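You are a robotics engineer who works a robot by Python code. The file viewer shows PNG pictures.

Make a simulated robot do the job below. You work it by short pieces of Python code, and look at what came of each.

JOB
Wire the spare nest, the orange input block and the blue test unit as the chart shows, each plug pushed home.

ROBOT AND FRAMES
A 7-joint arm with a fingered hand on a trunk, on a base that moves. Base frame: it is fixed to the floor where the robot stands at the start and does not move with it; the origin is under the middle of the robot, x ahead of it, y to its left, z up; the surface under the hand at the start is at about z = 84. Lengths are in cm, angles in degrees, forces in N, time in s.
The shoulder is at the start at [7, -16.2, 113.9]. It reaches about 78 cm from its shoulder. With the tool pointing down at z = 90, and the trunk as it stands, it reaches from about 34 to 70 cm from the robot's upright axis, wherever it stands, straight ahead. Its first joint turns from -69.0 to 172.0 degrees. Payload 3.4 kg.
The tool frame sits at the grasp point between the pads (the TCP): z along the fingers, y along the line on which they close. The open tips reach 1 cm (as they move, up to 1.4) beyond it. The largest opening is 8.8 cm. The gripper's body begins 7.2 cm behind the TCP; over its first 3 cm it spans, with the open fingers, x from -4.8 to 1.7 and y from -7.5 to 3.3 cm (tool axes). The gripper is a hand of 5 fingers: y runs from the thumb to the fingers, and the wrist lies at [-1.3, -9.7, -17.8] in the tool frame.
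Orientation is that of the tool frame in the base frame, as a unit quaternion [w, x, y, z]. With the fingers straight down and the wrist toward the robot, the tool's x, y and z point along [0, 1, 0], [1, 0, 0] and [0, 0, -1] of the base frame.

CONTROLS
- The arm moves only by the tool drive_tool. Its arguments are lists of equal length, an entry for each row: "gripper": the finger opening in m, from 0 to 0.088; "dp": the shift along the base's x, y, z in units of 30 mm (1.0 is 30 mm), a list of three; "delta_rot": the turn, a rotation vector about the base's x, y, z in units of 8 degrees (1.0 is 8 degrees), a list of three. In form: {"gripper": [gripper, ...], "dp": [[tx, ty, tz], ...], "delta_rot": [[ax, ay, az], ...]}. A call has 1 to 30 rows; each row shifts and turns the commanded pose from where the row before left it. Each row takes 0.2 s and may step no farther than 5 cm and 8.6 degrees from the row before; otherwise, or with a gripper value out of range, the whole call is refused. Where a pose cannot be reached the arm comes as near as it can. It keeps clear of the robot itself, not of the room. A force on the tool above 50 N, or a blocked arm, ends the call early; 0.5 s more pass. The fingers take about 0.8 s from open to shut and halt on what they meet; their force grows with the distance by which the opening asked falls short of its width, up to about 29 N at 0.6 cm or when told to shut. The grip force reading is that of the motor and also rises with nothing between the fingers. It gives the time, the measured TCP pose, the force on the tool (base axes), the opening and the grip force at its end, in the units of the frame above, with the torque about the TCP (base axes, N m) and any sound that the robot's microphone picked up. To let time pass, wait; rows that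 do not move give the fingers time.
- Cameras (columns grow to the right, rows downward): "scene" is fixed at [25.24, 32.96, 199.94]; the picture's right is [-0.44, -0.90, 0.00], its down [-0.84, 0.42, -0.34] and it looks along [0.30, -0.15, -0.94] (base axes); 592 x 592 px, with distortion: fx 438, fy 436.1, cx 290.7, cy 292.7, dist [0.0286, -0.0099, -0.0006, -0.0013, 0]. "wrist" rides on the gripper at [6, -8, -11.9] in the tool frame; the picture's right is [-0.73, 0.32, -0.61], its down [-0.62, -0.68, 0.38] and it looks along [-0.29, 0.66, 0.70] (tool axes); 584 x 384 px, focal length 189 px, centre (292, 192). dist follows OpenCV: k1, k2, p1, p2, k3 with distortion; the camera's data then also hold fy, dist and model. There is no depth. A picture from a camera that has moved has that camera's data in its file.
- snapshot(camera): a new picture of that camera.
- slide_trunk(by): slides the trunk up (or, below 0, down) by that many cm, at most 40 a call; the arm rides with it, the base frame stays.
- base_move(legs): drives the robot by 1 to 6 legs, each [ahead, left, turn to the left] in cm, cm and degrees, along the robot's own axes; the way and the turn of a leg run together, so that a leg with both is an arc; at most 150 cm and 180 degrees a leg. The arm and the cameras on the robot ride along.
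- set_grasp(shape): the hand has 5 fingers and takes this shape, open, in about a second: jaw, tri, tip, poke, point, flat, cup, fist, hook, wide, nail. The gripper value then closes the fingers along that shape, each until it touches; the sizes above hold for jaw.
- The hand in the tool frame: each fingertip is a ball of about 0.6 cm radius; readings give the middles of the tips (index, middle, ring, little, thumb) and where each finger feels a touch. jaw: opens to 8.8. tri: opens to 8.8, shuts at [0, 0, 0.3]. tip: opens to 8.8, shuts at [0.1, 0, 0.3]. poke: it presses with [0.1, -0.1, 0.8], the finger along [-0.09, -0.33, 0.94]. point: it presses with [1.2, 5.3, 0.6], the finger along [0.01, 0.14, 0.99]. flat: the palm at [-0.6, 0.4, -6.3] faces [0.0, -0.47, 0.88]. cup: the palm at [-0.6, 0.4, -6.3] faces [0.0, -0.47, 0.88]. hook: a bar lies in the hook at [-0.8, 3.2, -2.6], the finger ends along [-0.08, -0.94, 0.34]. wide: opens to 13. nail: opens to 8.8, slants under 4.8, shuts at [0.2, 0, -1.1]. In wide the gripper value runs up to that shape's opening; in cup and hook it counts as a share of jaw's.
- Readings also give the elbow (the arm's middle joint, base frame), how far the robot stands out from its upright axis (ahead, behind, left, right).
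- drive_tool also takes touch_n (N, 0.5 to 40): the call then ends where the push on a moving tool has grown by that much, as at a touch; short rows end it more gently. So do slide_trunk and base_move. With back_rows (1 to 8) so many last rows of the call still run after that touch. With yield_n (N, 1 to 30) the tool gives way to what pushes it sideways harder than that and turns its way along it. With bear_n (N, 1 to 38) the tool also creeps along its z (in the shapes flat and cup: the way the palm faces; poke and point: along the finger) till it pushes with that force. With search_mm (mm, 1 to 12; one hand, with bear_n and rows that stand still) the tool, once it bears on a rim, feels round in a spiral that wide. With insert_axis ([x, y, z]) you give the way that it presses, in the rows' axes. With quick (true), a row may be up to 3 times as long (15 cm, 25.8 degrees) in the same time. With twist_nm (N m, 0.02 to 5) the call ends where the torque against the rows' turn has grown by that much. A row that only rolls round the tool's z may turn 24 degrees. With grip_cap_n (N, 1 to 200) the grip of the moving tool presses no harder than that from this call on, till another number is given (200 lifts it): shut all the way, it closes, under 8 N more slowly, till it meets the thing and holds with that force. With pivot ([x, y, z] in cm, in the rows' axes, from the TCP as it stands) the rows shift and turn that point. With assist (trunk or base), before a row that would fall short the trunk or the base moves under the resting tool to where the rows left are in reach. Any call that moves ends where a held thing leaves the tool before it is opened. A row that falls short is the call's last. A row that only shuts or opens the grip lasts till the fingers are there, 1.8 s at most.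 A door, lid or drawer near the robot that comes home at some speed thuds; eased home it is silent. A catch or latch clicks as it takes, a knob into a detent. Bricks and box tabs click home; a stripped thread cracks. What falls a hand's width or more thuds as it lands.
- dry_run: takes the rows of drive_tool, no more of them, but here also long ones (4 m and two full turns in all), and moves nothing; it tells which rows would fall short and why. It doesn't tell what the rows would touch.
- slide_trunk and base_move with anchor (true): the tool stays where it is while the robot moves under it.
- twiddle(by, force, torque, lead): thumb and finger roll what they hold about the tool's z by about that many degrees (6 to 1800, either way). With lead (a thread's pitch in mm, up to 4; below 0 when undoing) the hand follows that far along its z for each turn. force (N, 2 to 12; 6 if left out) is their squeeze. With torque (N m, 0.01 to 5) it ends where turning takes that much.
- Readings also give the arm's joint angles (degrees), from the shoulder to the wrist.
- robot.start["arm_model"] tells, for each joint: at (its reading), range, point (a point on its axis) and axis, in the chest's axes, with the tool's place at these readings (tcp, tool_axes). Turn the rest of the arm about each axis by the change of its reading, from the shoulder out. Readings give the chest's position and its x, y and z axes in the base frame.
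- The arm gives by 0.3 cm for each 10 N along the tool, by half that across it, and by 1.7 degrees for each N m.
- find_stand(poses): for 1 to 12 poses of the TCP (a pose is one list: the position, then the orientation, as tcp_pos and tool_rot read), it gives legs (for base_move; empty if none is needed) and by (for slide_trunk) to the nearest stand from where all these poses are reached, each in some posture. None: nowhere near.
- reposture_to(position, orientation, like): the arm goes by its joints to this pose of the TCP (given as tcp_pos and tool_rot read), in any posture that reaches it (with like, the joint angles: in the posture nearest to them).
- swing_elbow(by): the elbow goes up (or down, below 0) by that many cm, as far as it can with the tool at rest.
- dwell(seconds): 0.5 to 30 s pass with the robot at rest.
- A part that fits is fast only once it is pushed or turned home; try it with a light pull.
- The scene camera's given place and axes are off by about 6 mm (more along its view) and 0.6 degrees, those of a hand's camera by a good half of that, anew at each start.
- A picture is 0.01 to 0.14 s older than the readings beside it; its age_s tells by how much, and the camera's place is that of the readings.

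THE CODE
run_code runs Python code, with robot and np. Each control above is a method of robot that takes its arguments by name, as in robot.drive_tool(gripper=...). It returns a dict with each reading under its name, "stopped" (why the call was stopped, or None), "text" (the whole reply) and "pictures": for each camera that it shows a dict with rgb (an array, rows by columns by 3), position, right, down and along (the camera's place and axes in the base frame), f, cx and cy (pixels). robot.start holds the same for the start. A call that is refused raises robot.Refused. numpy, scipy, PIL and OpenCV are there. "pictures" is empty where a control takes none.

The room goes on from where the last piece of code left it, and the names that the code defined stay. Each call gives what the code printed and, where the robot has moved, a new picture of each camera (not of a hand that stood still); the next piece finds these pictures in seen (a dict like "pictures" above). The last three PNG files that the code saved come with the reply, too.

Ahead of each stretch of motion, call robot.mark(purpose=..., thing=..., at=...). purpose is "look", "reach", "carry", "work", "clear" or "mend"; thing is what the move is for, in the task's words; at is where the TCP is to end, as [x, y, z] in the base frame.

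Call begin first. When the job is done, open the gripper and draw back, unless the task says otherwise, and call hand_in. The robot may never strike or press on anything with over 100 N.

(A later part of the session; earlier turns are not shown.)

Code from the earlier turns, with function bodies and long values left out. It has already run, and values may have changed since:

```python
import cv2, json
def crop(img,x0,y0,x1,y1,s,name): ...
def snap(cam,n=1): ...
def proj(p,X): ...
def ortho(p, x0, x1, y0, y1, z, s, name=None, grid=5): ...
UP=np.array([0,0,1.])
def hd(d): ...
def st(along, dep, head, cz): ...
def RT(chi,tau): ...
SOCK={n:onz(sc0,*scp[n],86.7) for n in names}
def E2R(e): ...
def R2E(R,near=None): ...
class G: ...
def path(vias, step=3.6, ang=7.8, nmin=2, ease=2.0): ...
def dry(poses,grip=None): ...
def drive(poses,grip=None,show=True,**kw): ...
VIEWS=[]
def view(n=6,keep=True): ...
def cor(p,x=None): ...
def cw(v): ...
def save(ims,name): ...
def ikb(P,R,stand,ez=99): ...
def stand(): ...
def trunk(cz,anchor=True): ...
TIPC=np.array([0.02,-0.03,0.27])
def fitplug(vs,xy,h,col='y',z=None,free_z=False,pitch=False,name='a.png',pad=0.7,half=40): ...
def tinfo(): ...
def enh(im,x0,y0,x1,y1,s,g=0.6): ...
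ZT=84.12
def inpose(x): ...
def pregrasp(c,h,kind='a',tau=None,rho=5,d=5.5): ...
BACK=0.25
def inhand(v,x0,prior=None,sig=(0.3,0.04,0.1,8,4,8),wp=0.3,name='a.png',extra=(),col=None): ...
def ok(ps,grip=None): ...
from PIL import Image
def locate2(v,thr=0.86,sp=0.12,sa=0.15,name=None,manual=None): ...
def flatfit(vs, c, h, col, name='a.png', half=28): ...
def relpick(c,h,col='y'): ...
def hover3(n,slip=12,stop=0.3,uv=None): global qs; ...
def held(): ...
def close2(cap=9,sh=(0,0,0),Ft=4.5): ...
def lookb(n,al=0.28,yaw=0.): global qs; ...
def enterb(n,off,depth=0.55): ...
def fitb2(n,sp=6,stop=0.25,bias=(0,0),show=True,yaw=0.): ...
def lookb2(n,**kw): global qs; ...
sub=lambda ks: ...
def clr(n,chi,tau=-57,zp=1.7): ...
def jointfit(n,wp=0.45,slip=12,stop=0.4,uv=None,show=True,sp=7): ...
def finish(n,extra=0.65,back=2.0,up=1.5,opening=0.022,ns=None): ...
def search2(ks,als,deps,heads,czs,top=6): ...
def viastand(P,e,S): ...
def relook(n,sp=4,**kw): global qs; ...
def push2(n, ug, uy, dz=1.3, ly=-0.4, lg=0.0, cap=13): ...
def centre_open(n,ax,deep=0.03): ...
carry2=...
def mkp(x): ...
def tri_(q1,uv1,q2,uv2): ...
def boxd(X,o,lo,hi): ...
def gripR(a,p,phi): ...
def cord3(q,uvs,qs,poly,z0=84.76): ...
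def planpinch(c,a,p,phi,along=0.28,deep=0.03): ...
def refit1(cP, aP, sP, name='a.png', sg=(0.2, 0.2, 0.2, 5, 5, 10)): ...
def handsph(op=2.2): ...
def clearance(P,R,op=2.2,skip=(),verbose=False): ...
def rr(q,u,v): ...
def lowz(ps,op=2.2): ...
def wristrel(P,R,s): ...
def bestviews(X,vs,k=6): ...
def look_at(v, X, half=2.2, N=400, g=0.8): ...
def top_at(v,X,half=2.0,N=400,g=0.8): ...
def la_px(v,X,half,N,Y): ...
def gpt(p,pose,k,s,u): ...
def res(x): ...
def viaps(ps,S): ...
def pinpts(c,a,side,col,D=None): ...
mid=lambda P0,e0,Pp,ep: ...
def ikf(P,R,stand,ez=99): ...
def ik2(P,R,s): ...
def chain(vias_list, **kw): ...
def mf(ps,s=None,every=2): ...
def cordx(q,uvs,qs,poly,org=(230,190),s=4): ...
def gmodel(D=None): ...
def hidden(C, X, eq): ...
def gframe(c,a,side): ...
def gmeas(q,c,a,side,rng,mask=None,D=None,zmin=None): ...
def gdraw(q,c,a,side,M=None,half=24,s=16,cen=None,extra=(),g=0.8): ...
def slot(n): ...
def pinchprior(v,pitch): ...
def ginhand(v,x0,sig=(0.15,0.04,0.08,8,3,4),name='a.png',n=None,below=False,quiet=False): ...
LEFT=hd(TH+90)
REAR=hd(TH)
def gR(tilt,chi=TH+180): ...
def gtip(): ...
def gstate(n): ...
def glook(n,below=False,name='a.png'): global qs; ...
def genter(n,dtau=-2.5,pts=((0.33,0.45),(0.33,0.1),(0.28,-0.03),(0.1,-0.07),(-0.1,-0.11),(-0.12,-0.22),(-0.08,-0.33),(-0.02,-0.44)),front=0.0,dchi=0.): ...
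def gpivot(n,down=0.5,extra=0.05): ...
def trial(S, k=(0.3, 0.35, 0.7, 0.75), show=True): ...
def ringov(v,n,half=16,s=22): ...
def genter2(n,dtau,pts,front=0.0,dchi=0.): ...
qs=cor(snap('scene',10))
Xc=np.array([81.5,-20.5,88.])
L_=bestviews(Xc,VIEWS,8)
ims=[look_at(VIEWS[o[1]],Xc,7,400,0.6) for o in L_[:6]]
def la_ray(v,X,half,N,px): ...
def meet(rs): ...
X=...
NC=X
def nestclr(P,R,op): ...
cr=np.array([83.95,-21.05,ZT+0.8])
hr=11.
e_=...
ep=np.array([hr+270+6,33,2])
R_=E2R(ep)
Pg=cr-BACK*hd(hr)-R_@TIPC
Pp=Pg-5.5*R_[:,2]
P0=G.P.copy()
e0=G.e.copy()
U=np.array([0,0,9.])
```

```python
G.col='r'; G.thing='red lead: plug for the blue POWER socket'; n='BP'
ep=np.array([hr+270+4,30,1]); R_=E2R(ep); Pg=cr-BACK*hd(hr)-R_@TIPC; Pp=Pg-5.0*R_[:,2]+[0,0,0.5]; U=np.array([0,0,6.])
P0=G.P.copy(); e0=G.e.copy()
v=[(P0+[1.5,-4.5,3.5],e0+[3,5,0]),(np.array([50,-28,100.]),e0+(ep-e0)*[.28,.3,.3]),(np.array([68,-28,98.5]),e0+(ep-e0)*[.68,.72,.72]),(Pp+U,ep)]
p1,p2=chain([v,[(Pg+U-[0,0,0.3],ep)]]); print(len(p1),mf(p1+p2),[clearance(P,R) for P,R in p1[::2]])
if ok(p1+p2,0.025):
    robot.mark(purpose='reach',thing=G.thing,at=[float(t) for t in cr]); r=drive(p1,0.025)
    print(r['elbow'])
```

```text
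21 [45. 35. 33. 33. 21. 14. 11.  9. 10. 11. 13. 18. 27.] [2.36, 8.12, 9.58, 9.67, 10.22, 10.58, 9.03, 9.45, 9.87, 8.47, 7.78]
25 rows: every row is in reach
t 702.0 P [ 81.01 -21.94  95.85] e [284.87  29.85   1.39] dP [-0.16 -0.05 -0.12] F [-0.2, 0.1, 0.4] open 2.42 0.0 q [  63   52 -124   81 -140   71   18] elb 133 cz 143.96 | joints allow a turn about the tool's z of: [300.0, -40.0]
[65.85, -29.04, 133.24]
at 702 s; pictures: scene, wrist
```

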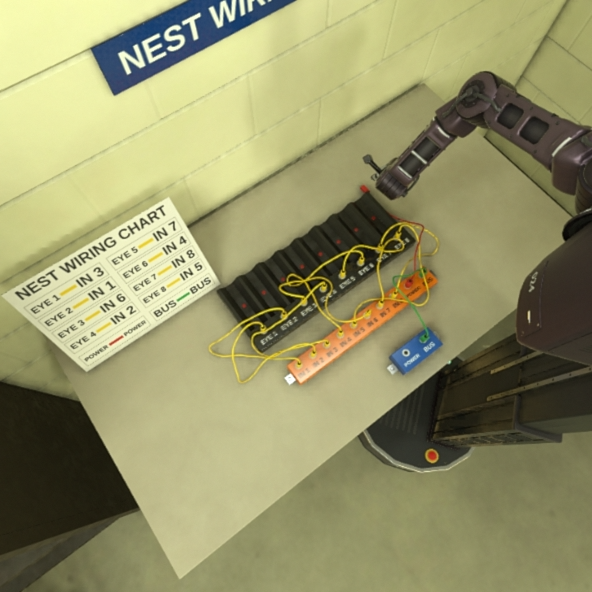

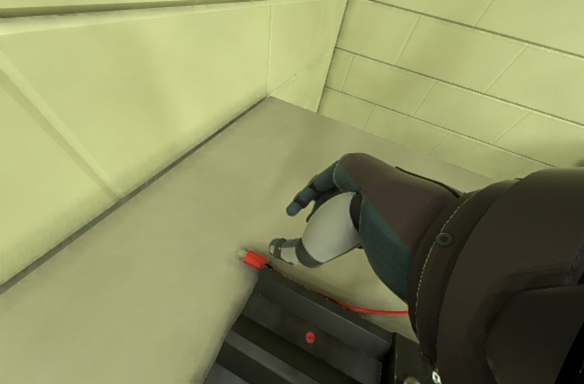

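```python
w1=view(4)
r=trunk(138,anchor=False)
w=view(6); G.w=w; locate2(w); c,h=fitplug([cw(w)],cr,hr,'r',name=None); c,h=flatfit([cw(w)],c,h,'r'); print(c,h)
q=cw(w); im=enh(q['rgb'],215,205,345,310,9,0.6).copy()
for X in (NC,NC+0.8*LEFT,NC-[0,0,2.56],NC+1.8*LEFT-[0,0,1.4],NC-6*REAR,NC-6*REAR+0.8*LEFT):
    u=(proj(q,X)-[215,205])*9; cv2.drawMarker(im,(int(u[0]),int(u[1])),(0,255,255),cv2.MARKER_CROSS,14,1)
save([im],'b.png')
```

```text
t 703.3 P [ 81.11 -22.15  90.  ] e [284.87  29.85   1.39] dP [0. 0. 0.] F [0.3, -0.2, 0.2] open 2.42 0.2 q [  63   52 -124   81 -140   70   18] elb 127 cz 138.24 | 
None
located by [] [] dx [0. 0. 0. 0. 0. 0.] true-cmd [-0.03 -0.07 -0.08] true-read [-0.03 -0.07 -0.08]
plug [ 83.57 -21.23  84.92] heading 9.5 pitch -0.0 rms 0.27
flat plug [ 83.56 -21.22  84.97] h 11.0 roll -10.4 cost 0.21
[ 83.56 -21.22  84.92] 10.975838070246914
at 703 s; pictures: scene, wrist, a.png, b.png
```

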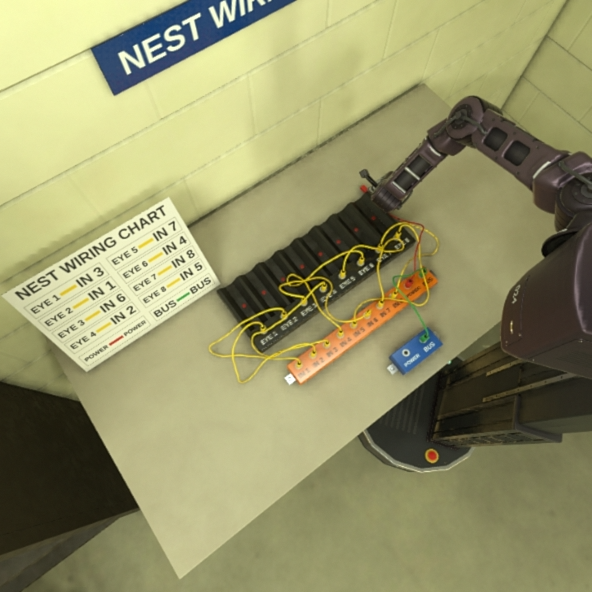

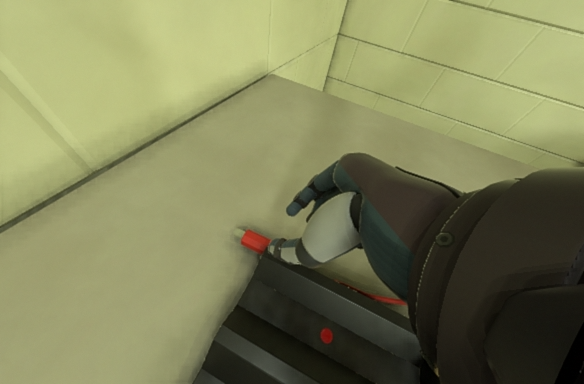

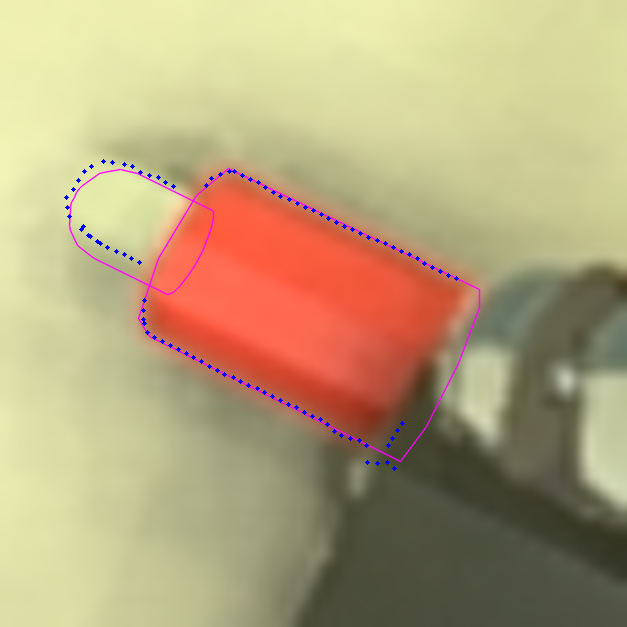

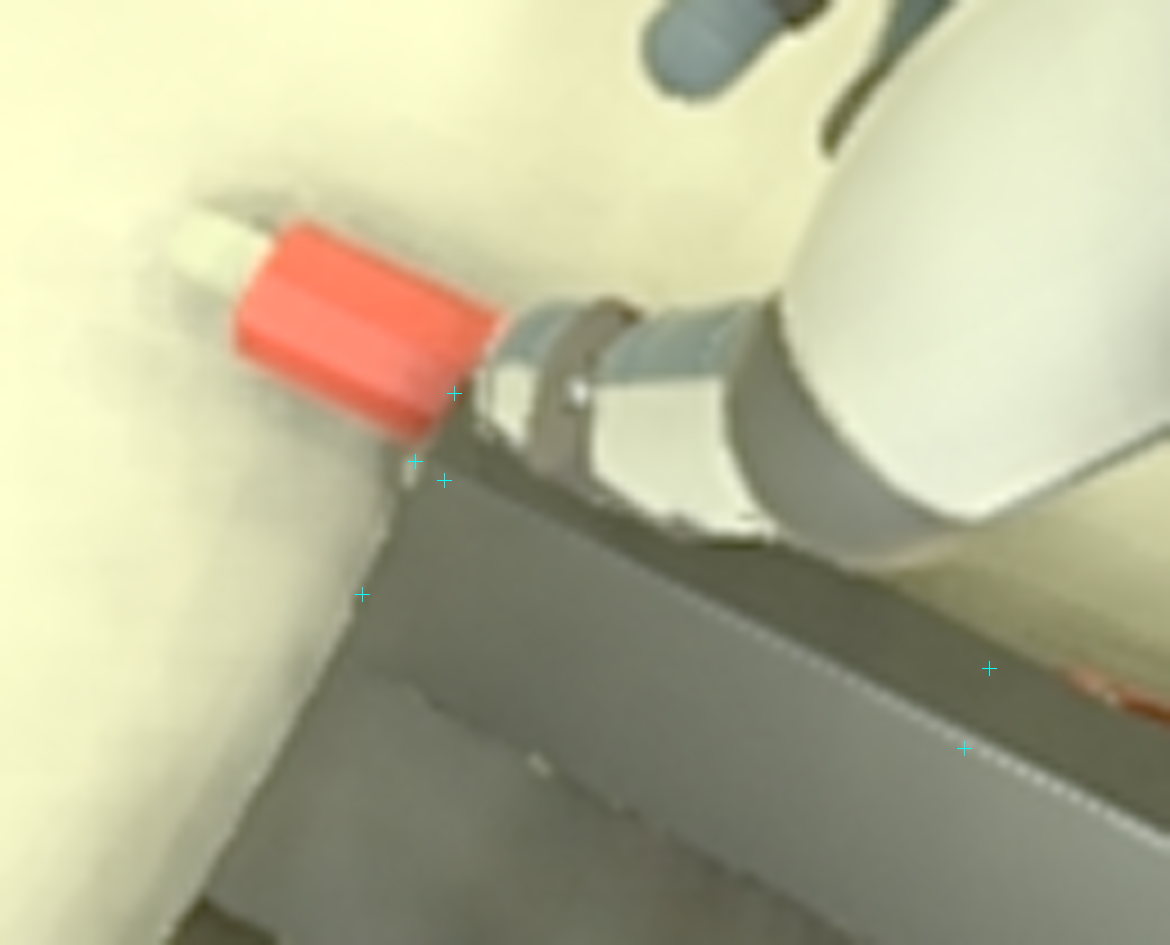

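```python
prof=np.array([(-0.15,84.1),(-0.15,86.68),(0.8,86.68),(2.4,85.3),(5,85.3),(5,84.1)])
def polyd(p,poly):
    d=np.inf*np.ones(len(p))
    for a,b in zip(poly,np.roll(poly,-1,0)):
        t=np.clip((p-a)@(b-a)/((b-a)@(b-a)),0,1); d=np.minimum(d,np.linalg.norm(p-a-t[:,None]*(b-a),axis=1))
    ins_=np.array([cv2.pointPolygonTest(poly.astype(np.float32),(float(x),float(y)),False)>0 for x,y in p]); return np.where(ins_,0,d)
def ridgeclr(P,R,op):
    C,r_=handsph(op); k=np.linspace(0,1,4)[1:-1]
    for i in (0,1,2,16,17,18,19): C=np.vstack([C,C[i]+k[:,None]*(C[i+1]-C[i])]); r_=np.r_[r_,r_[i]+k*(r_[i+1]-r_[i])]
    X=P+C@R.T-NC*[1,1,0]; d=np.hypot(polyd(np.c_[X@LEFT,X[:,2]],prof),np.maximum(X@REAR,0))-r_; return round(float(d.min()),2),int(d.argmin())
for tau in (16,20,24,28):
    for dchi in (0,-8,-14):
        out=[]
        for back in (0.2,0.0):
            e_=np.array([h+270+dchi,tau,0.5]); R_=E2R(e_); Pg=c-back*hd(h)-R_@TIPC; out.append((ridgeclr(Pg,R_,2.4),ridgeclr(Pg,R_,1.5)))
        print(tau,dchi,out,round(ik2(Pg,R_,stand())))
```

```text
16 0 [((0.14, 35), (0.06, 35)), ((0.32, 35), (0.26, 35))] 22
16 -8 [((0.45, 35), (0.34, 35)), ((0.64, 35), (0.54, 35))] 23
16 -14 [((0.69, 35), (0.55, 35)), ((0.88, 13), (0.75, 35))] 13
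20 0 [((0.03, 35), (-0.05, 35)), ((0.21, 35), (0.14, 35))] 22
20 -8 [((0.34, 35), (0.23, 35)), ((0.53, 35), (0.43, 35))] 21
20 -14 [((0.56, 13), (0.44, 35)), ((0.56, 13), (0.56, 13))] 19
24 0 [((-0.08, 35), (-0.17, 35)), ((0.09, 35), (0.03, 35))] 21
24 -8 [((0.23, 35), (0.12, 35)), ((0.42, 35), (0.31, 36))] 21
24 -14 [((0.26, 13), (0.26, 13)), ((0.26, 13), (0.26, 13))] 19
28 0 [((-0.19, 35), (-0.28, 35)), ((-0.02, 35), (-0.1, 36))] 22
28 -8 [((0.12, 35), (0.01, 35)), ((0.25, 14), (0.18, 36))] 20
28 -14 [((0.03, 13), (0.03, 13)), ((0.03, 13), (0.03, 13))] 18
at 703 s; pictures: none, as the robot has not moved
```

```python
h2=h-7
_,e_=pregrasp(c,h2,'a',22,0.5); e_[0]+=360*np.round((G.e[0]-e_[0])/360); R_=E2R(e_); Pg=c+[0,0,-0.1]-0.15*hd(h2)+0.08*hd(e_[0])-R_@TIPC
ps=path([(Pg-1.0*R_[:,2]+[0,0,0.6]+0.25*REAR,e_),(Pg,e_)],step=1.2,ease=3); print([ridgeclr(P,R,2.45)[0] for P,R in ps])
if ok(ps,0.0245):
    G.pick=(np.array(c),h,Pg.copy(),R_); off=G.Pt-G.P; ec=R2E(R_@G.Rt.T@G.R,e_[0]); Pc=Pg-off
    r=drive(path([(Pc-1.0*R_[:,2]+[0,0,0.6]+0.25*REAR,ec),(Pc,ec)],step=1.2,ease=3),0.0245); tinfo(); rel=relpick(c,h,'r')
    save([enh(G.w['rgb'],225,170,365,290,7,0.7)],'b.png')
```

```text
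[2.39, 1.98, 1.3, 0.7, 0.59, 0.45, 0.32, 0.25]
8 rows: every row is in reach
t 705.4 P [ 83.21 -21.18  85.11] e [274.54  21.83   0.53] dP [-0.12  0.1  -0.03] F [0.1, 0.2, 2.1] open 2.44 0.1 q [  55   38 -118   46 -118   63   -3] elb 122 cz 138.24 | touch: [-, -, [-2.41, -0.34, -2.8], -, -] / joints allow a turn about the tool's z of: [40.0, -60.0]
 idx [0.13 1.88 0.37] thumb [ 0.05 -1.94  0.34] [2]
located by [] [] dx [0. 0. 0. 0. 0. 0.] true-cmd [-0.12  0.08 -0.03] true-read [ 0.01 -0.02 -0.  ]
flat plug [ 83.5  -21.15  84.93] h 12.2 roll -2.1 cost 0.24
mid [ 83.43 -21.15  84.81] plug rel: along 0.07 y 0.00 z 0.11
at 705 s; pictures: scene, wrist, a.png, b.png
```

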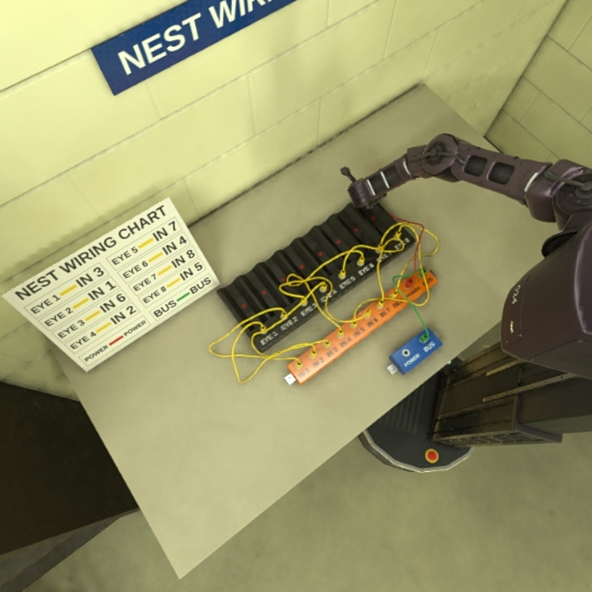

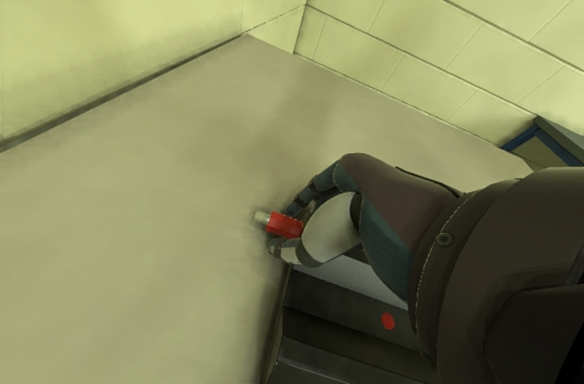

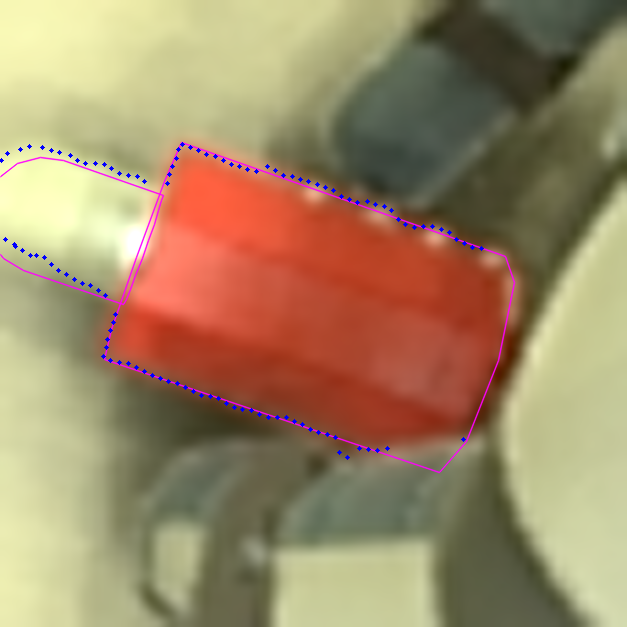

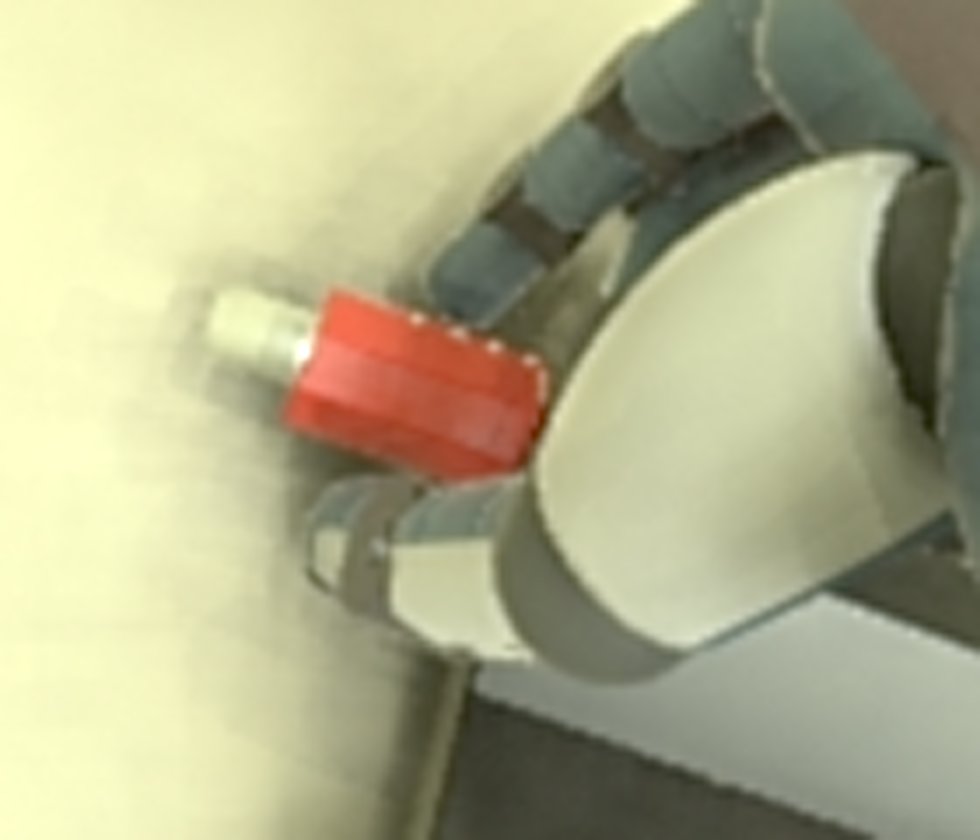

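```python
print(close2(cap=10,sh=(0,0,0.06),Ft=G.r['wrist_force'][2]))
```

```text
t 706.9 P [ 83.23 -21.21  85.14] e [274.52  21.83   0.41] dP [-0.1   0.07 -0.06] F [-0.2, 0.0, 0.4] open 1.39 4.0 q [  55   38 -118   47 -118   63   -2] elb 122 cz 138.24 | touch: [[-0.01, 0.92, 0.3], -, -, -, [-0.01, -0.79, 0.16]] / joints allow a turn about the tool's z of: [40.0, -60.0]
 idx [0.01 1.29 0.3 ] touch [-0.01  0.92  0.3 ] rel [-0.02 -0.37  0.  ] down 0.00; thumb [-0.01 -1.26  0.24] touch [-0.01 -0.79  0.16] rel [ 0.    0.47 -0.08] down -0.07; []
in hand [ 0.19  0.   -0.02 22.27 -7.43  5.07] sd [0.96 0.76] cost 0.13 n 57 tip [ 2.56 -0.3   1.29]
True
at 707 s; pictures: scene, wrist, a.png
```

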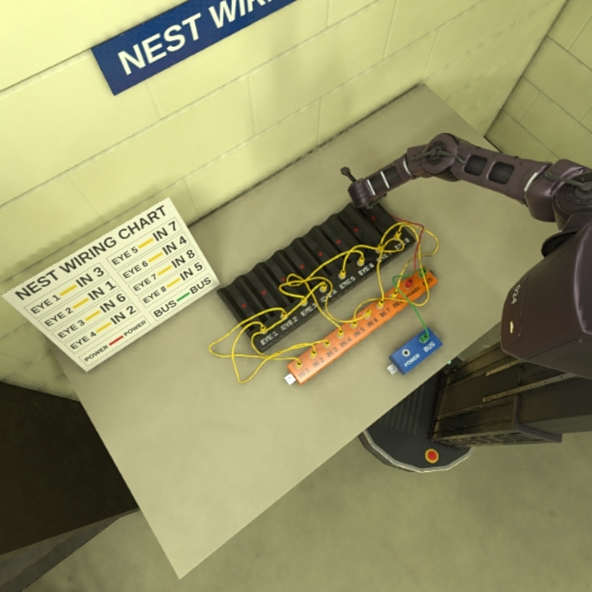

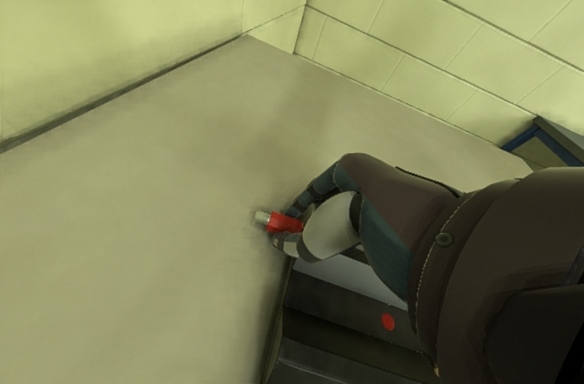

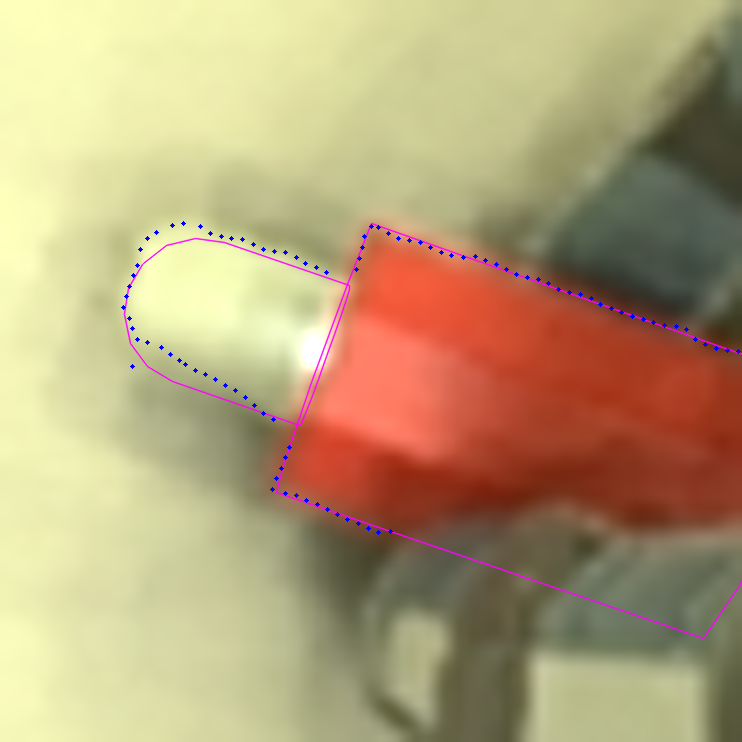

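```python
s0=stand(); P0=G.P.copy(); e0=G.e.copy()
def trial2(S,chi,tau=-62,k=(.25,.3,.7,.72)):
    V=lambda P,e:viastand(P,e,S); eb=np.array([chi,tau,0.]); Hb=SOCK['BP']+[0,0,4.3]; Ib=SOCK['BP']+[0,0,1.0]
    v=[(P0+[0,-0.5,4],e0),V((70,-17,101.),e0+(eb-e0)*[k[0],k[1],k[1]]),V((48,-3,103),e0+(eb-e0)*[k[2],k[3],k[3]]),V(Hb+[0,0,3],eb),V(Ib,eb)]
    p1,=chain([v],step=4,ang=9,ease=0); o=dry(p1,0.0); R_=E2R(eb)
    print(np.round(S,1),chi,len(p1),np.array([ik2(P,R,s0) for P,R in p1[::2]]).round(),clearance(Ib+[0,0,0.3]-R_@TIPC,R_,1.6,verbose=True)[:2],'\n    ',o['text'].split('\nfingertips')[0][:170])
for chi in (110,125):
    for S in (s0,s0[:3]+(144,),st(-12,14,47,140),st(-5,18,47,138)):
        trial2(S,chi)
trial2(s0,195,-57); trial2(s0[:3]+(144,),195,-57)
```

```text
[ 20.5 -20.7  47.1 138.2] 110 24 [17.  8.  4.  3.  9. 19. 33. 18.  6.  4. 16. 34.] [(0.68, 'blue', 0), (2.08, 'BB', 19)] 
     every row is in reach
[ 20.5 -20.7  47.1 144. ] 110 24 [17. 10.  7.  8. 13. 24. 40. 27. 17. 18. 30. 36.] [(0.68, 'blue', 0), (2.08, 'BB', 19)] 
     every row is in reach
[ 11.8 -14.2  47.  140. ] 110 24 [17. 10. 20.  9.  3.  8. 24. 33. 18. 11. 16. 35.] [(0.68, 'blue', 0), (2.08, 'BB', 19)] 
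     every row is in reach
[  6.6  -8.   47.  138. ] 110 24 [ 17.  12.  21.   0. -16.  -5.  11.  33.  24.  14.  14.  30.] [(0.68, 'blue', 0), (2.08, 'BB', 19)] 
     would fall short: row 7, 8, 9, 10, 11, 12 (row 7: joint 3, 6 at its end (1 is at the shoulder); short by 0.6 cm and 6.0 degrees; another posture of the arm reaches the la
[ 20.5 -20.7  47.1 138.2] 125 23 [17.  8.  4.  4.  8. 19. 32. 18.  7.  8. 25. 42.] [(0.68, 'blue', 0), (0.94, 'BB', 19)] 
     every row is in reach
[ 20.5 -20.7  47.1 144. ] 125 23 [17. 10.  7.  8. 13. 23. 40. 27. 19. 21. 40. 42.] [(0.68, 'blue', 0), (0.94, 'BB', 19)] 
     every row is in reach
[ 11.8 -14.2  47.  140. ] 125 23 [17. 10. 20. 10.  4.  9. 24. 31. 18. 14. 25. 43.] [(0.68, 'blue', 0), (0.94, 'BB', 19)] 
     every row is in reach
[  6.6  -8.   47.  138. ] 125 23 [ 17.  12.  22.   1. -11.  -3.  11.  32.  24.  17.  23.  39.] [(0.68, 'blue', 0), (0.94, 'BB', 19)] 
     would fall short: row 7, 8, 9, 10, 11 (row 7: joint 3, 6 at its end (1 is at the shoulder); short by 0.5 cm and 6.0 degrees; another posture of the arm reaches the last p
[ 20.5 -20.7  47.1 138.2] 195 19 [17.  7.  4.  3.  7. 14. 28. 25. 26. 45.] [(0.29, 'BB', 5), (0.68, 'blue', 0)] 
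     every row is in reach
[ 20.5 -20.7  47.1 144. ] 195 18 [17. 10.  7.  8. 13. 21. 36. 36. 50.] [(0.29, 'BB', 5), (0.68, 'blue', 0)] 
     every row is in reach
at 707 s; pictures: scene, wrist
```

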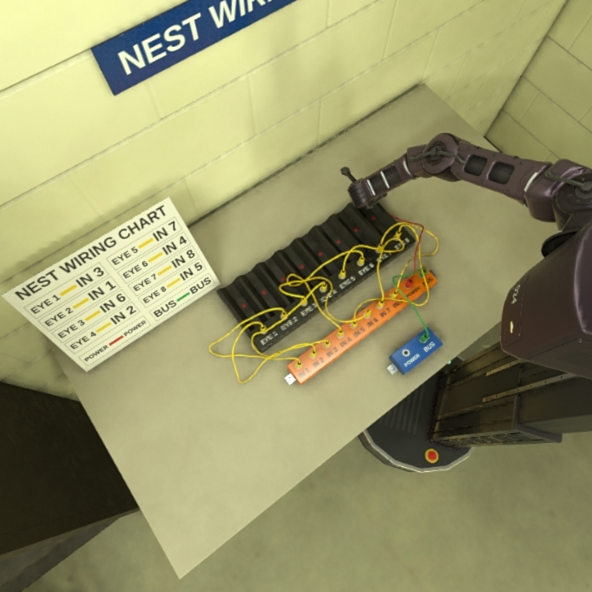

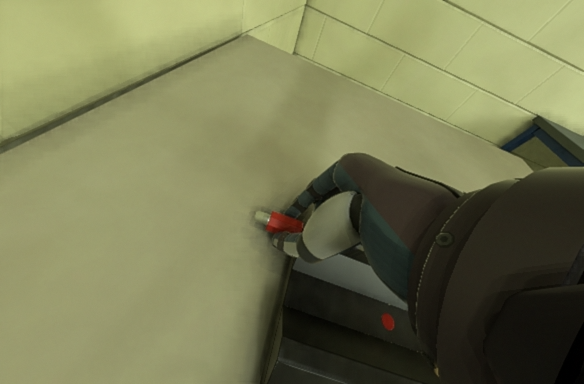

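```python
robot.mark(purpose='carry',thing=G.thing,at=(SOCK[n]+[0,0,1.5]).tolist())
P1=G.P.copy(); first=[(P1+[0,-0.03,0.1],G.R),(P1+[0.03,-0.12,0.3],G.R)]; G.P=first[-1][0]
ps=first+path([(P1+[0,-0.9,2.8],G.e+np.array([-2,-2,0]))],step=1.2,ease=1); G.P=P1
r=drive(ps,0.0,grip_cap_n=10); tinfo()
G.w=view(3,keep=False); G.x,G.c,G.a,G.side,_=inhand(G.w,G.x,sig=(0.2,0.04,0.15,2.0,5,8),wp=0.0); G.x0=G.x.copy(); print(held())
if held() and abs(G.x[2])<0.2: trunk(144,anchor=False); print(held())
v697=[v for v in VIEWS if abs(v.get('t',0)-696.9)<0.2][-1]; qs=cor(snap('scene',6))
cordx(cw(v697),[(315,278),(335,320),(355,375)],qs,[(585,1000),(540,915),(460,805),(385,715),(385,675),(480,655),(560,620)],org=(330,165),s=6)
```

```text
t 708.3 P [ 83.44 -21.92  88.09] e [272.55  19.94   0.6 ] dP [0.11 0.26 0.09] F [0.1, -0.3, -0.5] open 1.38 5.3 q [  60   44 -117   56 -118   68   -2] elb 125 cz 138.24 | touch: [[0.01, 0.92, 0.35], -, -, -, [-0.03, -0.82, 0.17]] / joints allow a turn about the tool's z of: [60.0, -60.0]
 idx [0.01 1.29 0.3 ] touch [0.01 0.92 0.35] rel [ 0.   -0.37  0.05] down 0.04; thumb [-0.01 -1.26  0.24] touch [-0.03 -0.82  0.17] rel [-0.02  0.44 -0.07] down -0.05; []
in hand [ 0.17  0.   -0.02 22.31 -5.43  9.09] sd [1.73 1.17] cost 0.14 n 56 tip [ 2.55 -0.2   1.29]
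True
t 709.6 P [ 83.28 -22.01  93.82] e [272.53  19.93   0.49] dP [0. 0. 0.] F [-0.5, 0.2, -0.3] open 1.38 4.4 q [  60   44 -118   56 -117   67   -2] elb 131 cz 143.85 | touch: [[0.02, 0.9, 0.33], -, -, -, [-0.04, -0.83, 0.23]]
None
True
(315, 278) [37.3 -9.3 96.5] px 0.1 rel OB: rear -11.6 left 13.3 up 9.3
(335, 320) [39.5 -8.5 98.8] px 0.1 rel OB: rear -9.2 left 13.7 up 11.6
(355, 375) [ 42.   -7.5 100.9] px 0.1 rel OB: rear -6.6 left 14.3 up 13.6
at 710 s; pictures: scene, wrist, a.png
```

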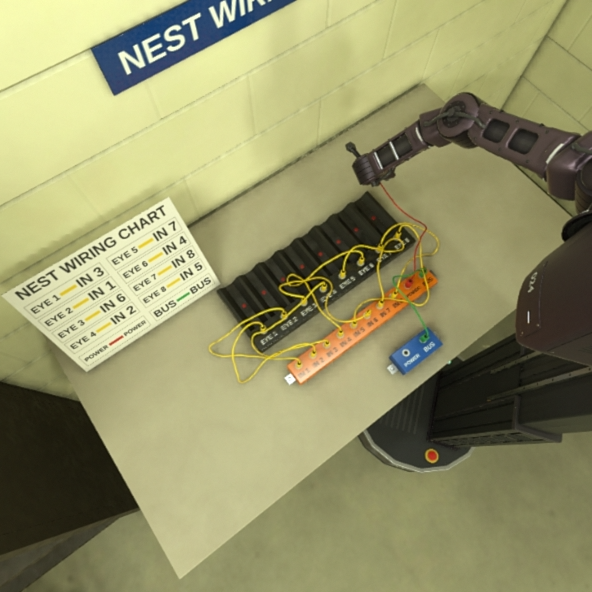

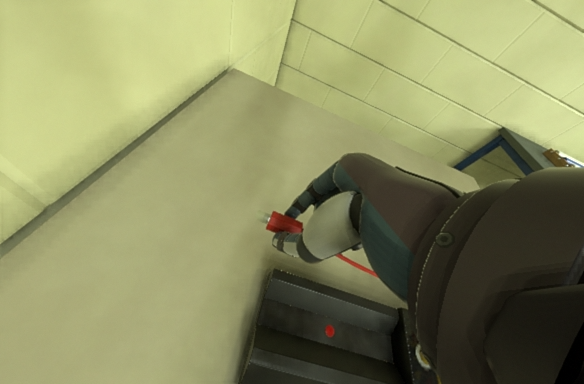

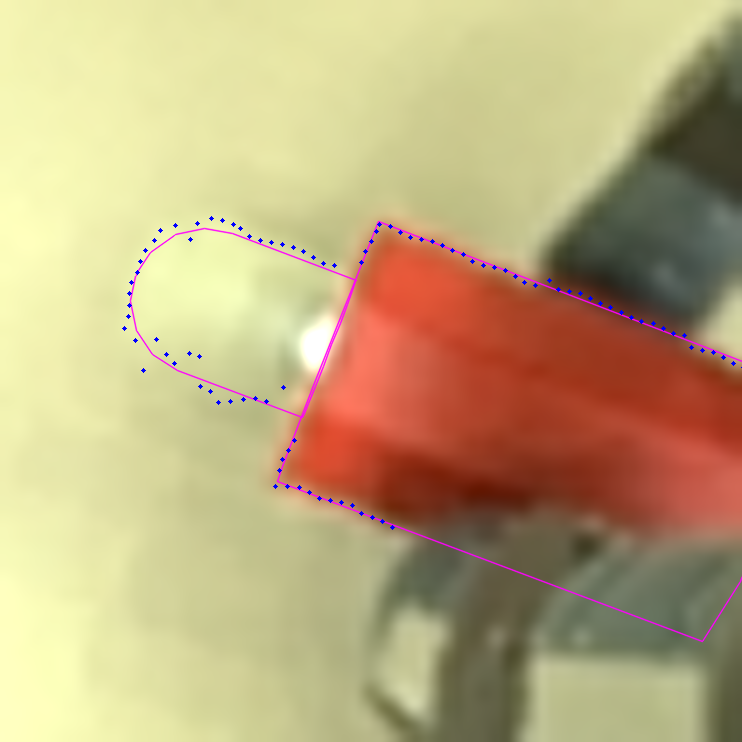

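```python
x_=G.x.copy(); x_[4]=-3.5; G.c,G.a,G.side=inpose(x_)
vias=lambda P0,e0,Ph,ei:[(np.array([76,-30,97.5]),np.array([262,10,0.])),(np.array([62,-33,102]),np.array([228,-12,0.])),(np.array([50,-22.5,106.5]),np.array([180,-38,0.])),(np.array([39.5,-9.5,105.5]),np.array([140,-54,ei[2]*0.7]))]
ps=carry2(n,120,1.2,-6,vias,last=(-0.2,0.2,3.5),step=3.0,ang=7.0)
print(len(ps),ps[-1][0],R2E(ps[-1][1],120),np.array([ik2(P,R,stand()) for P,R in ps[::2]]).round(),[clearance(P,R,1.6) for P,R in ps[-6:]])
ok(ps,0); R_=ps[-1][1]; print(clearance(SOCK[n]+[0,0,1.2]-R_@TIPC,R_,1.6,verbose=True))
```

```text
32 [33.87 -4.9  91.7 ] [120.   -61.69  -3.5 ] [17. 14. 12. 10. 12. 16. 15. 21. 28. 21. 14.  9.  8. 18. 33. 41.] [11.06, 8.88, 6.73, 4.46, 2.55, 1.81]
32 rows: every row is in reach
[(0.53, 'blue', 16), (1.22, 'BB', 19), (2.71, 'table', 25)]
at 710 s; pictures: scene, wrist
```

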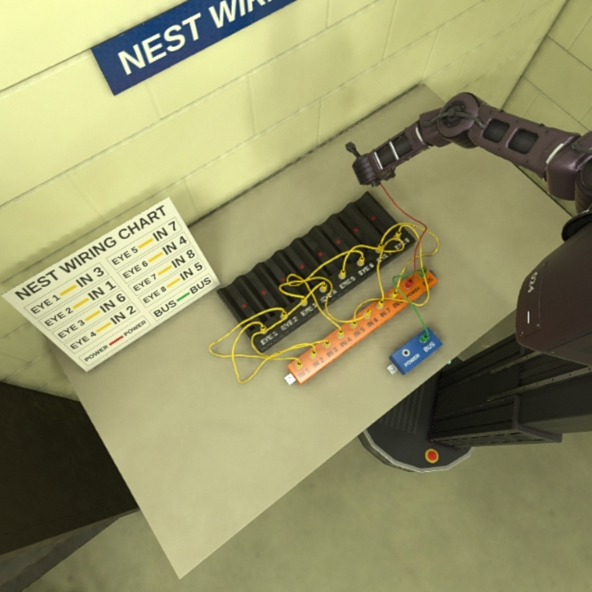

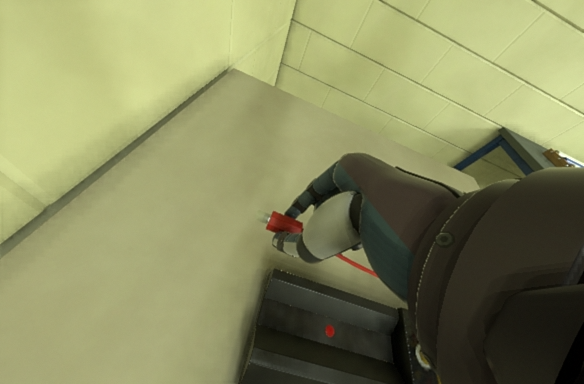

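```python
ps=path([(np.array([76,-30,97.5]),np.array([262,10,0.])),(np.array([62,-33,102]),np.array([228,-12,0.])),(np.array([49,-21.5,106.5]),np.array([177,-39,0.]))],step=2.8,ang=7.0)
if ok(ps,0):
    r=drive(ps,0.0); tinfo(); print(held())
    G.w=view(3,keep=False); G.x,G.c,G.a,G.side,_=inhand(G.w,G.x,sig=(0.2,0.04,0.15,8.0,5,8),wp=0.3); G.x0=G.x.copy()
    qs=cor(snap('scene',6)); crop(qs['rgb'],340,165,510,395,5,'b.png')
```

```text
21 rows: every row is in reach
t 715.0 P [ 49.19 -21.37 106.47] e [177.05 -38.84  -0.18] dP [ 0.19  0.13 -0.03] F [0.1, 0.0, 1.1] open 1.34 4.8 q [  58   93 -122  126  -42   27    5] elb 142 cz 143.53 | touch: [[0.04, 0.94, 0.32], -, -, -, [0.05, -0.93, 0.31]] / joints allow a turn about the tool's z of: [190.0, -60.0]
 idx [0.01 1.29 0.3 ] touch [0.04 0.94 0.32] rel [ 0.03 -0.35  0.02] down 0.04; thumb [ 0.13 -1.31  0.24] touch [ 0.05 -0.93  0.31] rel [-0.08  0.38  0.07] down 0.00; []
True
in hand [ 0.18 -0.01  0.05 14.21  1.38 19.29] sd [1.93 1.3 ] cost 0.29 n 59 tip [2.74 0.09 1.  ]
at 715 s; pictures: scene, wrist, a.png, b.png
```

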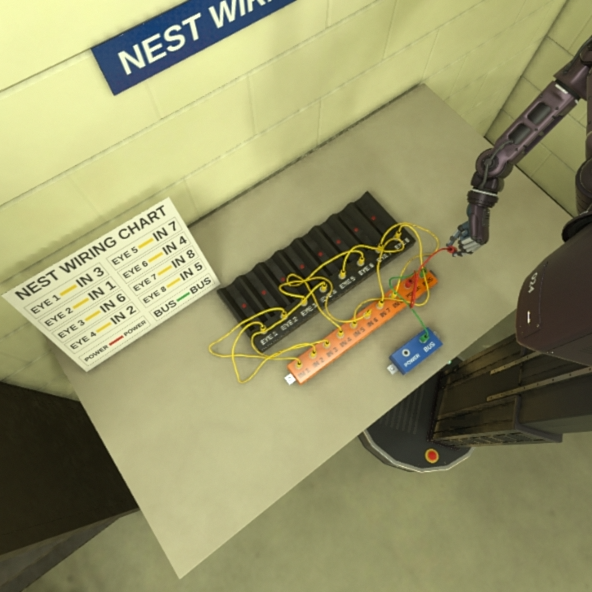

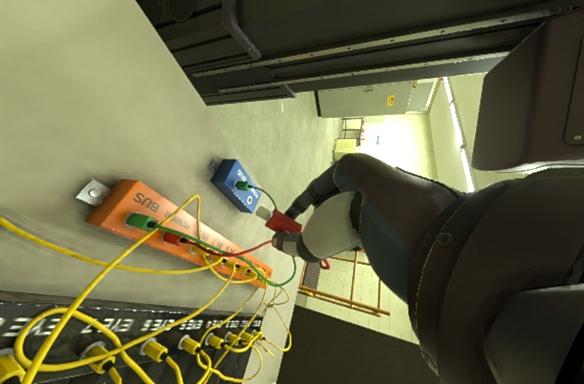

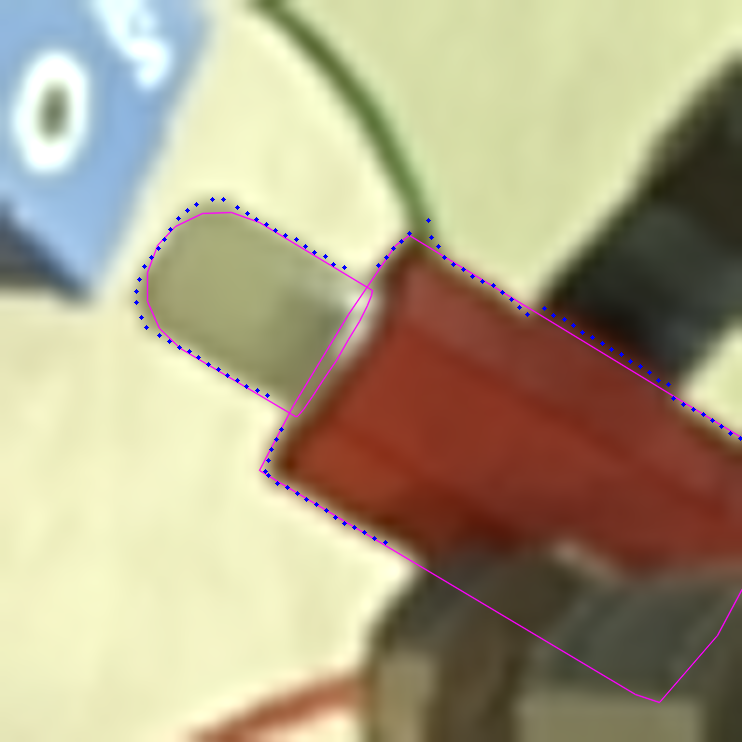

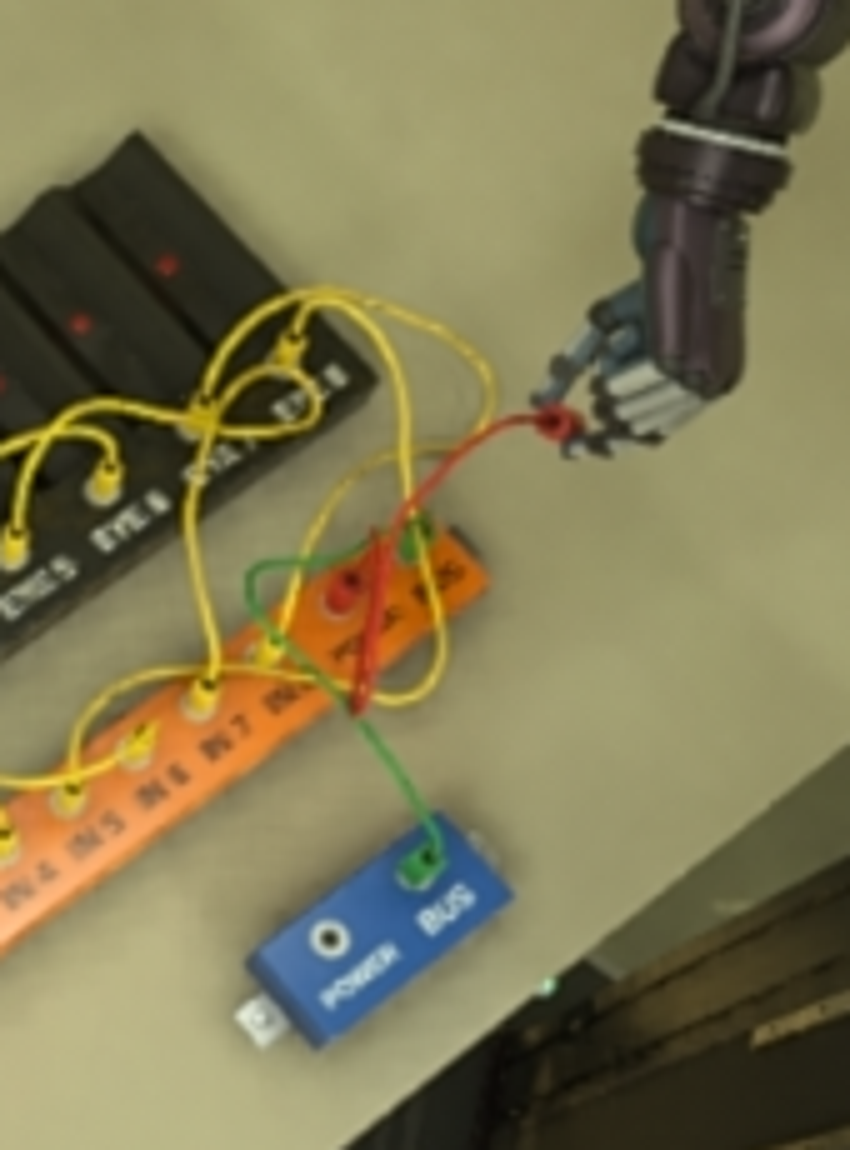

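```python
w=G.w; locate2(w); q=cw(w)
A=cordx(q,[(200,250),(228,254),(255,248),(270,242)],qs,[(345,590),(378,535),(372,620),(358,710)],org=(340,165),s=5)
B=cordx(q,[(326,266)],qs,[(358,710),(378,620),(385,540),(430,485),(490,430),(545,420)],org=(340,165),s=5)
Gc=cordx(q,[(160,225),(200,247),(240,268),(270,284),(294,275),(275,210),(262,190)],qs,[(415,535),(370,548),(320,562),(258,570),(252,605),(320,675),(390,760),(435,830)],org=(340,165),s=5)
save([enh(q['rgb'],110,160,370,320,5,0.8)],'a.png')
```

```text
located by ['BP'] ['E7', 'I8', 'E6', 'OP', 'E5', 'I7', 'I6'] dx [ 0.02  0.01  0.04  0.03  0.03 -0.02] true-cmd [-0.01  0.03 -0.08] true-read [-0.2  -0.1  -0.05]
(200, 250) [ 51.  -16.   94.3] px 0.7 rel OB: rear 0.8 left 4.4 up 7.1
(228, 254) [ 50.2 -14.7  97.3] px 0.4 rel OB: rear 0.2 left 5.8 up 10.0
(255, 248) [ 47.9 -12.6  99.1] px 0.0 rel OB: rear -1.7 left 8.3 up 11.9
(270, 242) [ 45.8 -10.9 100. ] px 0.1 rel OB: rear -3.4 left 10.3 up 12.7
(326, 266) [ 49.  -14.8 109.1] px 0.0 rel OB: rear -1.0 left 5.9 up 21.9
(160, 225) [ 50.6 -19.7  90.6] px 1.1 rel OB: rear -0.2 left 0.8 up 3.3
(200, 247) [ 50.6 -15.6  93.7] px 0.1 rel OB: rear 0.4 left 4.8 up 6.4
(240, 268) [ 50.4 -10.8  97.2] px 0.0 rel OB: rear 1.1 left 9.7 up 10.0
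(270, 284) [ 50.3  -6.9 100.6] px 0.1 rel OB: rear 1.7 left 13.5 up 13.4
(294, 275) [ 47.6  -4.9 103. ] px 0.1 rel OB: rear -0.6 left 15.9 up 15.8
(275, 210) [38.7 -8.9 97.3] px 0.1 rel OB: rear -10.1 left 13.5 up 10.0
(262, 190) [ 35.7 -10.6  93.8] px 1.6 rel OB: rear -13.3 left 12.4 up 6.5
at 715 s; pictures: a.png
```

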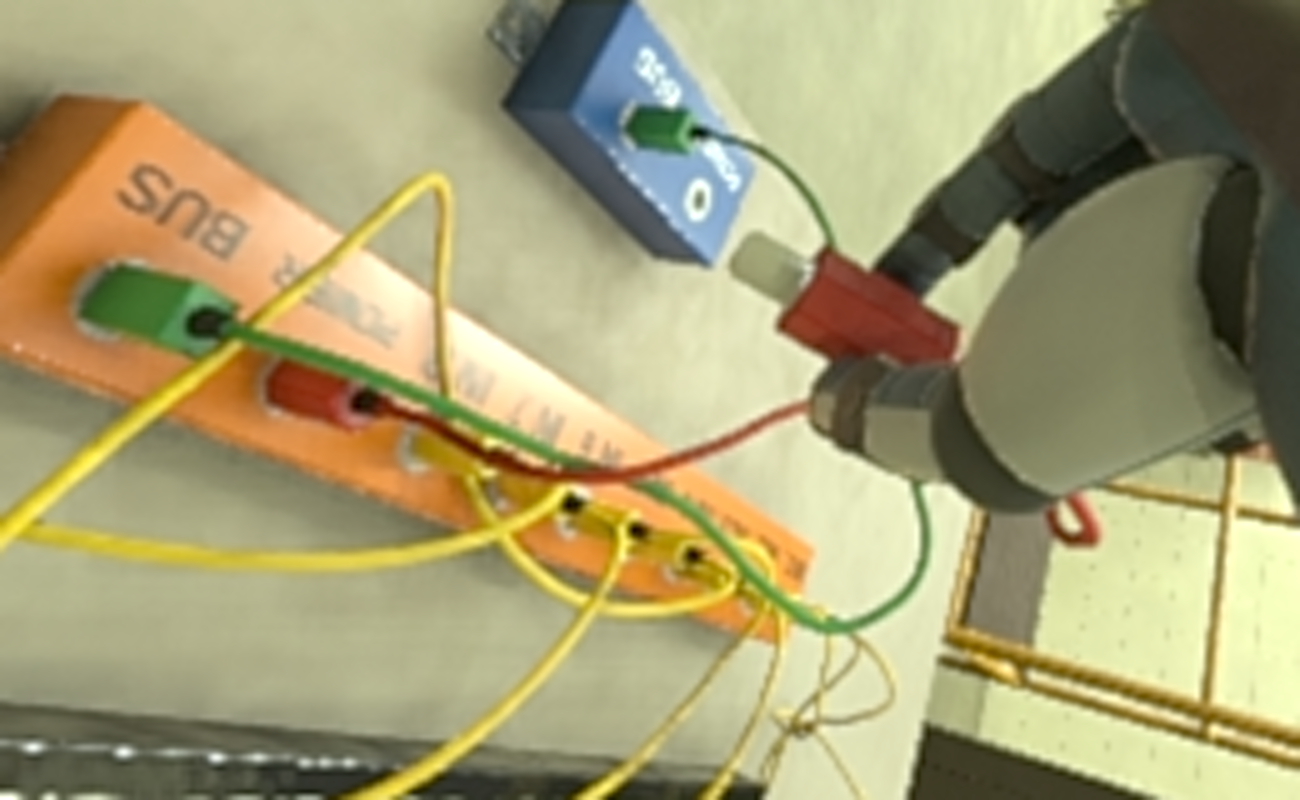

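```python
x_=G.x.copy(); x_[4]=0; G.c,G.a,G.side=inpose(x_)
vias=lambda P0,e0,Ph,ei:[(np.array([41.5,-16,105.5]),np.array([155,-49,0.])),(np.array([34.8,-7.5,101]),np.array([131,-60,0.]))]
ps=carry2(n,120,1.3,-(90-x_[3]-66),vias,last=(-0.2,0.1,3.2),step=2.4,ang=6.0)
print(len(ps),ps[-1][0],R2E(ps[-1][1],120),np.array([ik2(P,R,stand()) for P,R in ps[::2]]).round(),[clearance(P,R,1.6) for P,R in ps[-6:]])
R_=ps[-1][1]; Pe=SOCK[n]+[0,0,0.8]-R_@TIPC; print(clearance(Pe+[0,0,0.4],R_,1.6,verbose=True))
if ok(ps+[(ps[-1][0]*0.5+Pe*0.5,R_),(Pe,R_)],0):
    r=drive(ps,0.0); tinfo(); print(held())
    if held(): G.nospot=True; hover3(n,slip=0)
```

```text
15 [33.63 -5.01 91.89] [120. -66.   0.] [17. 11.  8. 10. 17. 31. 39. 39.] [9.06, 7.49, 5.93, 4.12, 2.63, 2.06]
[(0.59, 'blue', 0), (1.36, 'BB', 19), (2.18, 'table', 25)]
17 rows: every row is in reach
t 719.1 P [33.71 -5.01 91.95] e [120.22 -66.05  -0.56] dP [ 0.08 -0.    0.06] F [-0.1, -0.2, -0.3] open 1.22 4.3 q [  -3   23  -94   87   95   67 -143] elb 114 cz 143.74 | touch: [[-0.01, 0.87, 0.39], -, -, -, [-0.02, -0.84, 0.35]] / joints allow a turn about the tool's z of: [40.0, -20.0]
 idx [-0.01  1.17  0.28] touch [-0.01  0.87  0.39] rel [ 0.   -0.3   0.11] down 0.05; thumb [ 0.03 -1.32  0.28] touch [-0.02 -0.84  0.35] rel [-0.05  0.48  0.07] down -0.02; []
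True
located by [] ['I5', 'I4', 'E5', 'I7', 'I1', 'I3', 'E4', 'I2'] dx [-0.05  0.1   0.03 -0.09 -0.04 -0.01] true-cmd [-0.02  0.03 -0.02] true-read [-0.11  0.03 -0.08]
in hand [ 0.22  0.01  0.02 11.73  1.77 19.34] sd [2.85 1.88] cost 0.32 n 61 tip [2.75 0.06 0.87]
in hand [ 0.21  0.01  0.02 11.07  1.3  19.48] sd [2.66 1.77] cost 0.30 n 61 tip [2.75 0.04 0.84]
in hand [ 0.22  0.01  0.02 11.43  1.66 19.52] sd [2.68 1.77] cost 0.29 n 61 tip [2.75 0.05 0.86]
in hand [ 0.22  0.01  0.02 12.61  2.41 19.37] sd [2.88 1.88] cost 0.30 n 61 tip [2.75 0.09 0.92]
in hand [ 0.21  0.01  0.02 11.18  1.46 19.47] sd [2.64 1.74] cost 0.29 n 61 tip [2.75 0.05 0.84]
joint [ 0.22  0.01  0.02 11.87  1.93 19.42] spot None res [0. 0.] sd 3.858792220164234
top seen-model px [-0.19  0.08]
tip-socket [-0.73 -0.31  1.39] lean [-11.81  -3.88] camera z 91.2
at 719 s; pictures: scene, wrist, a.png
```

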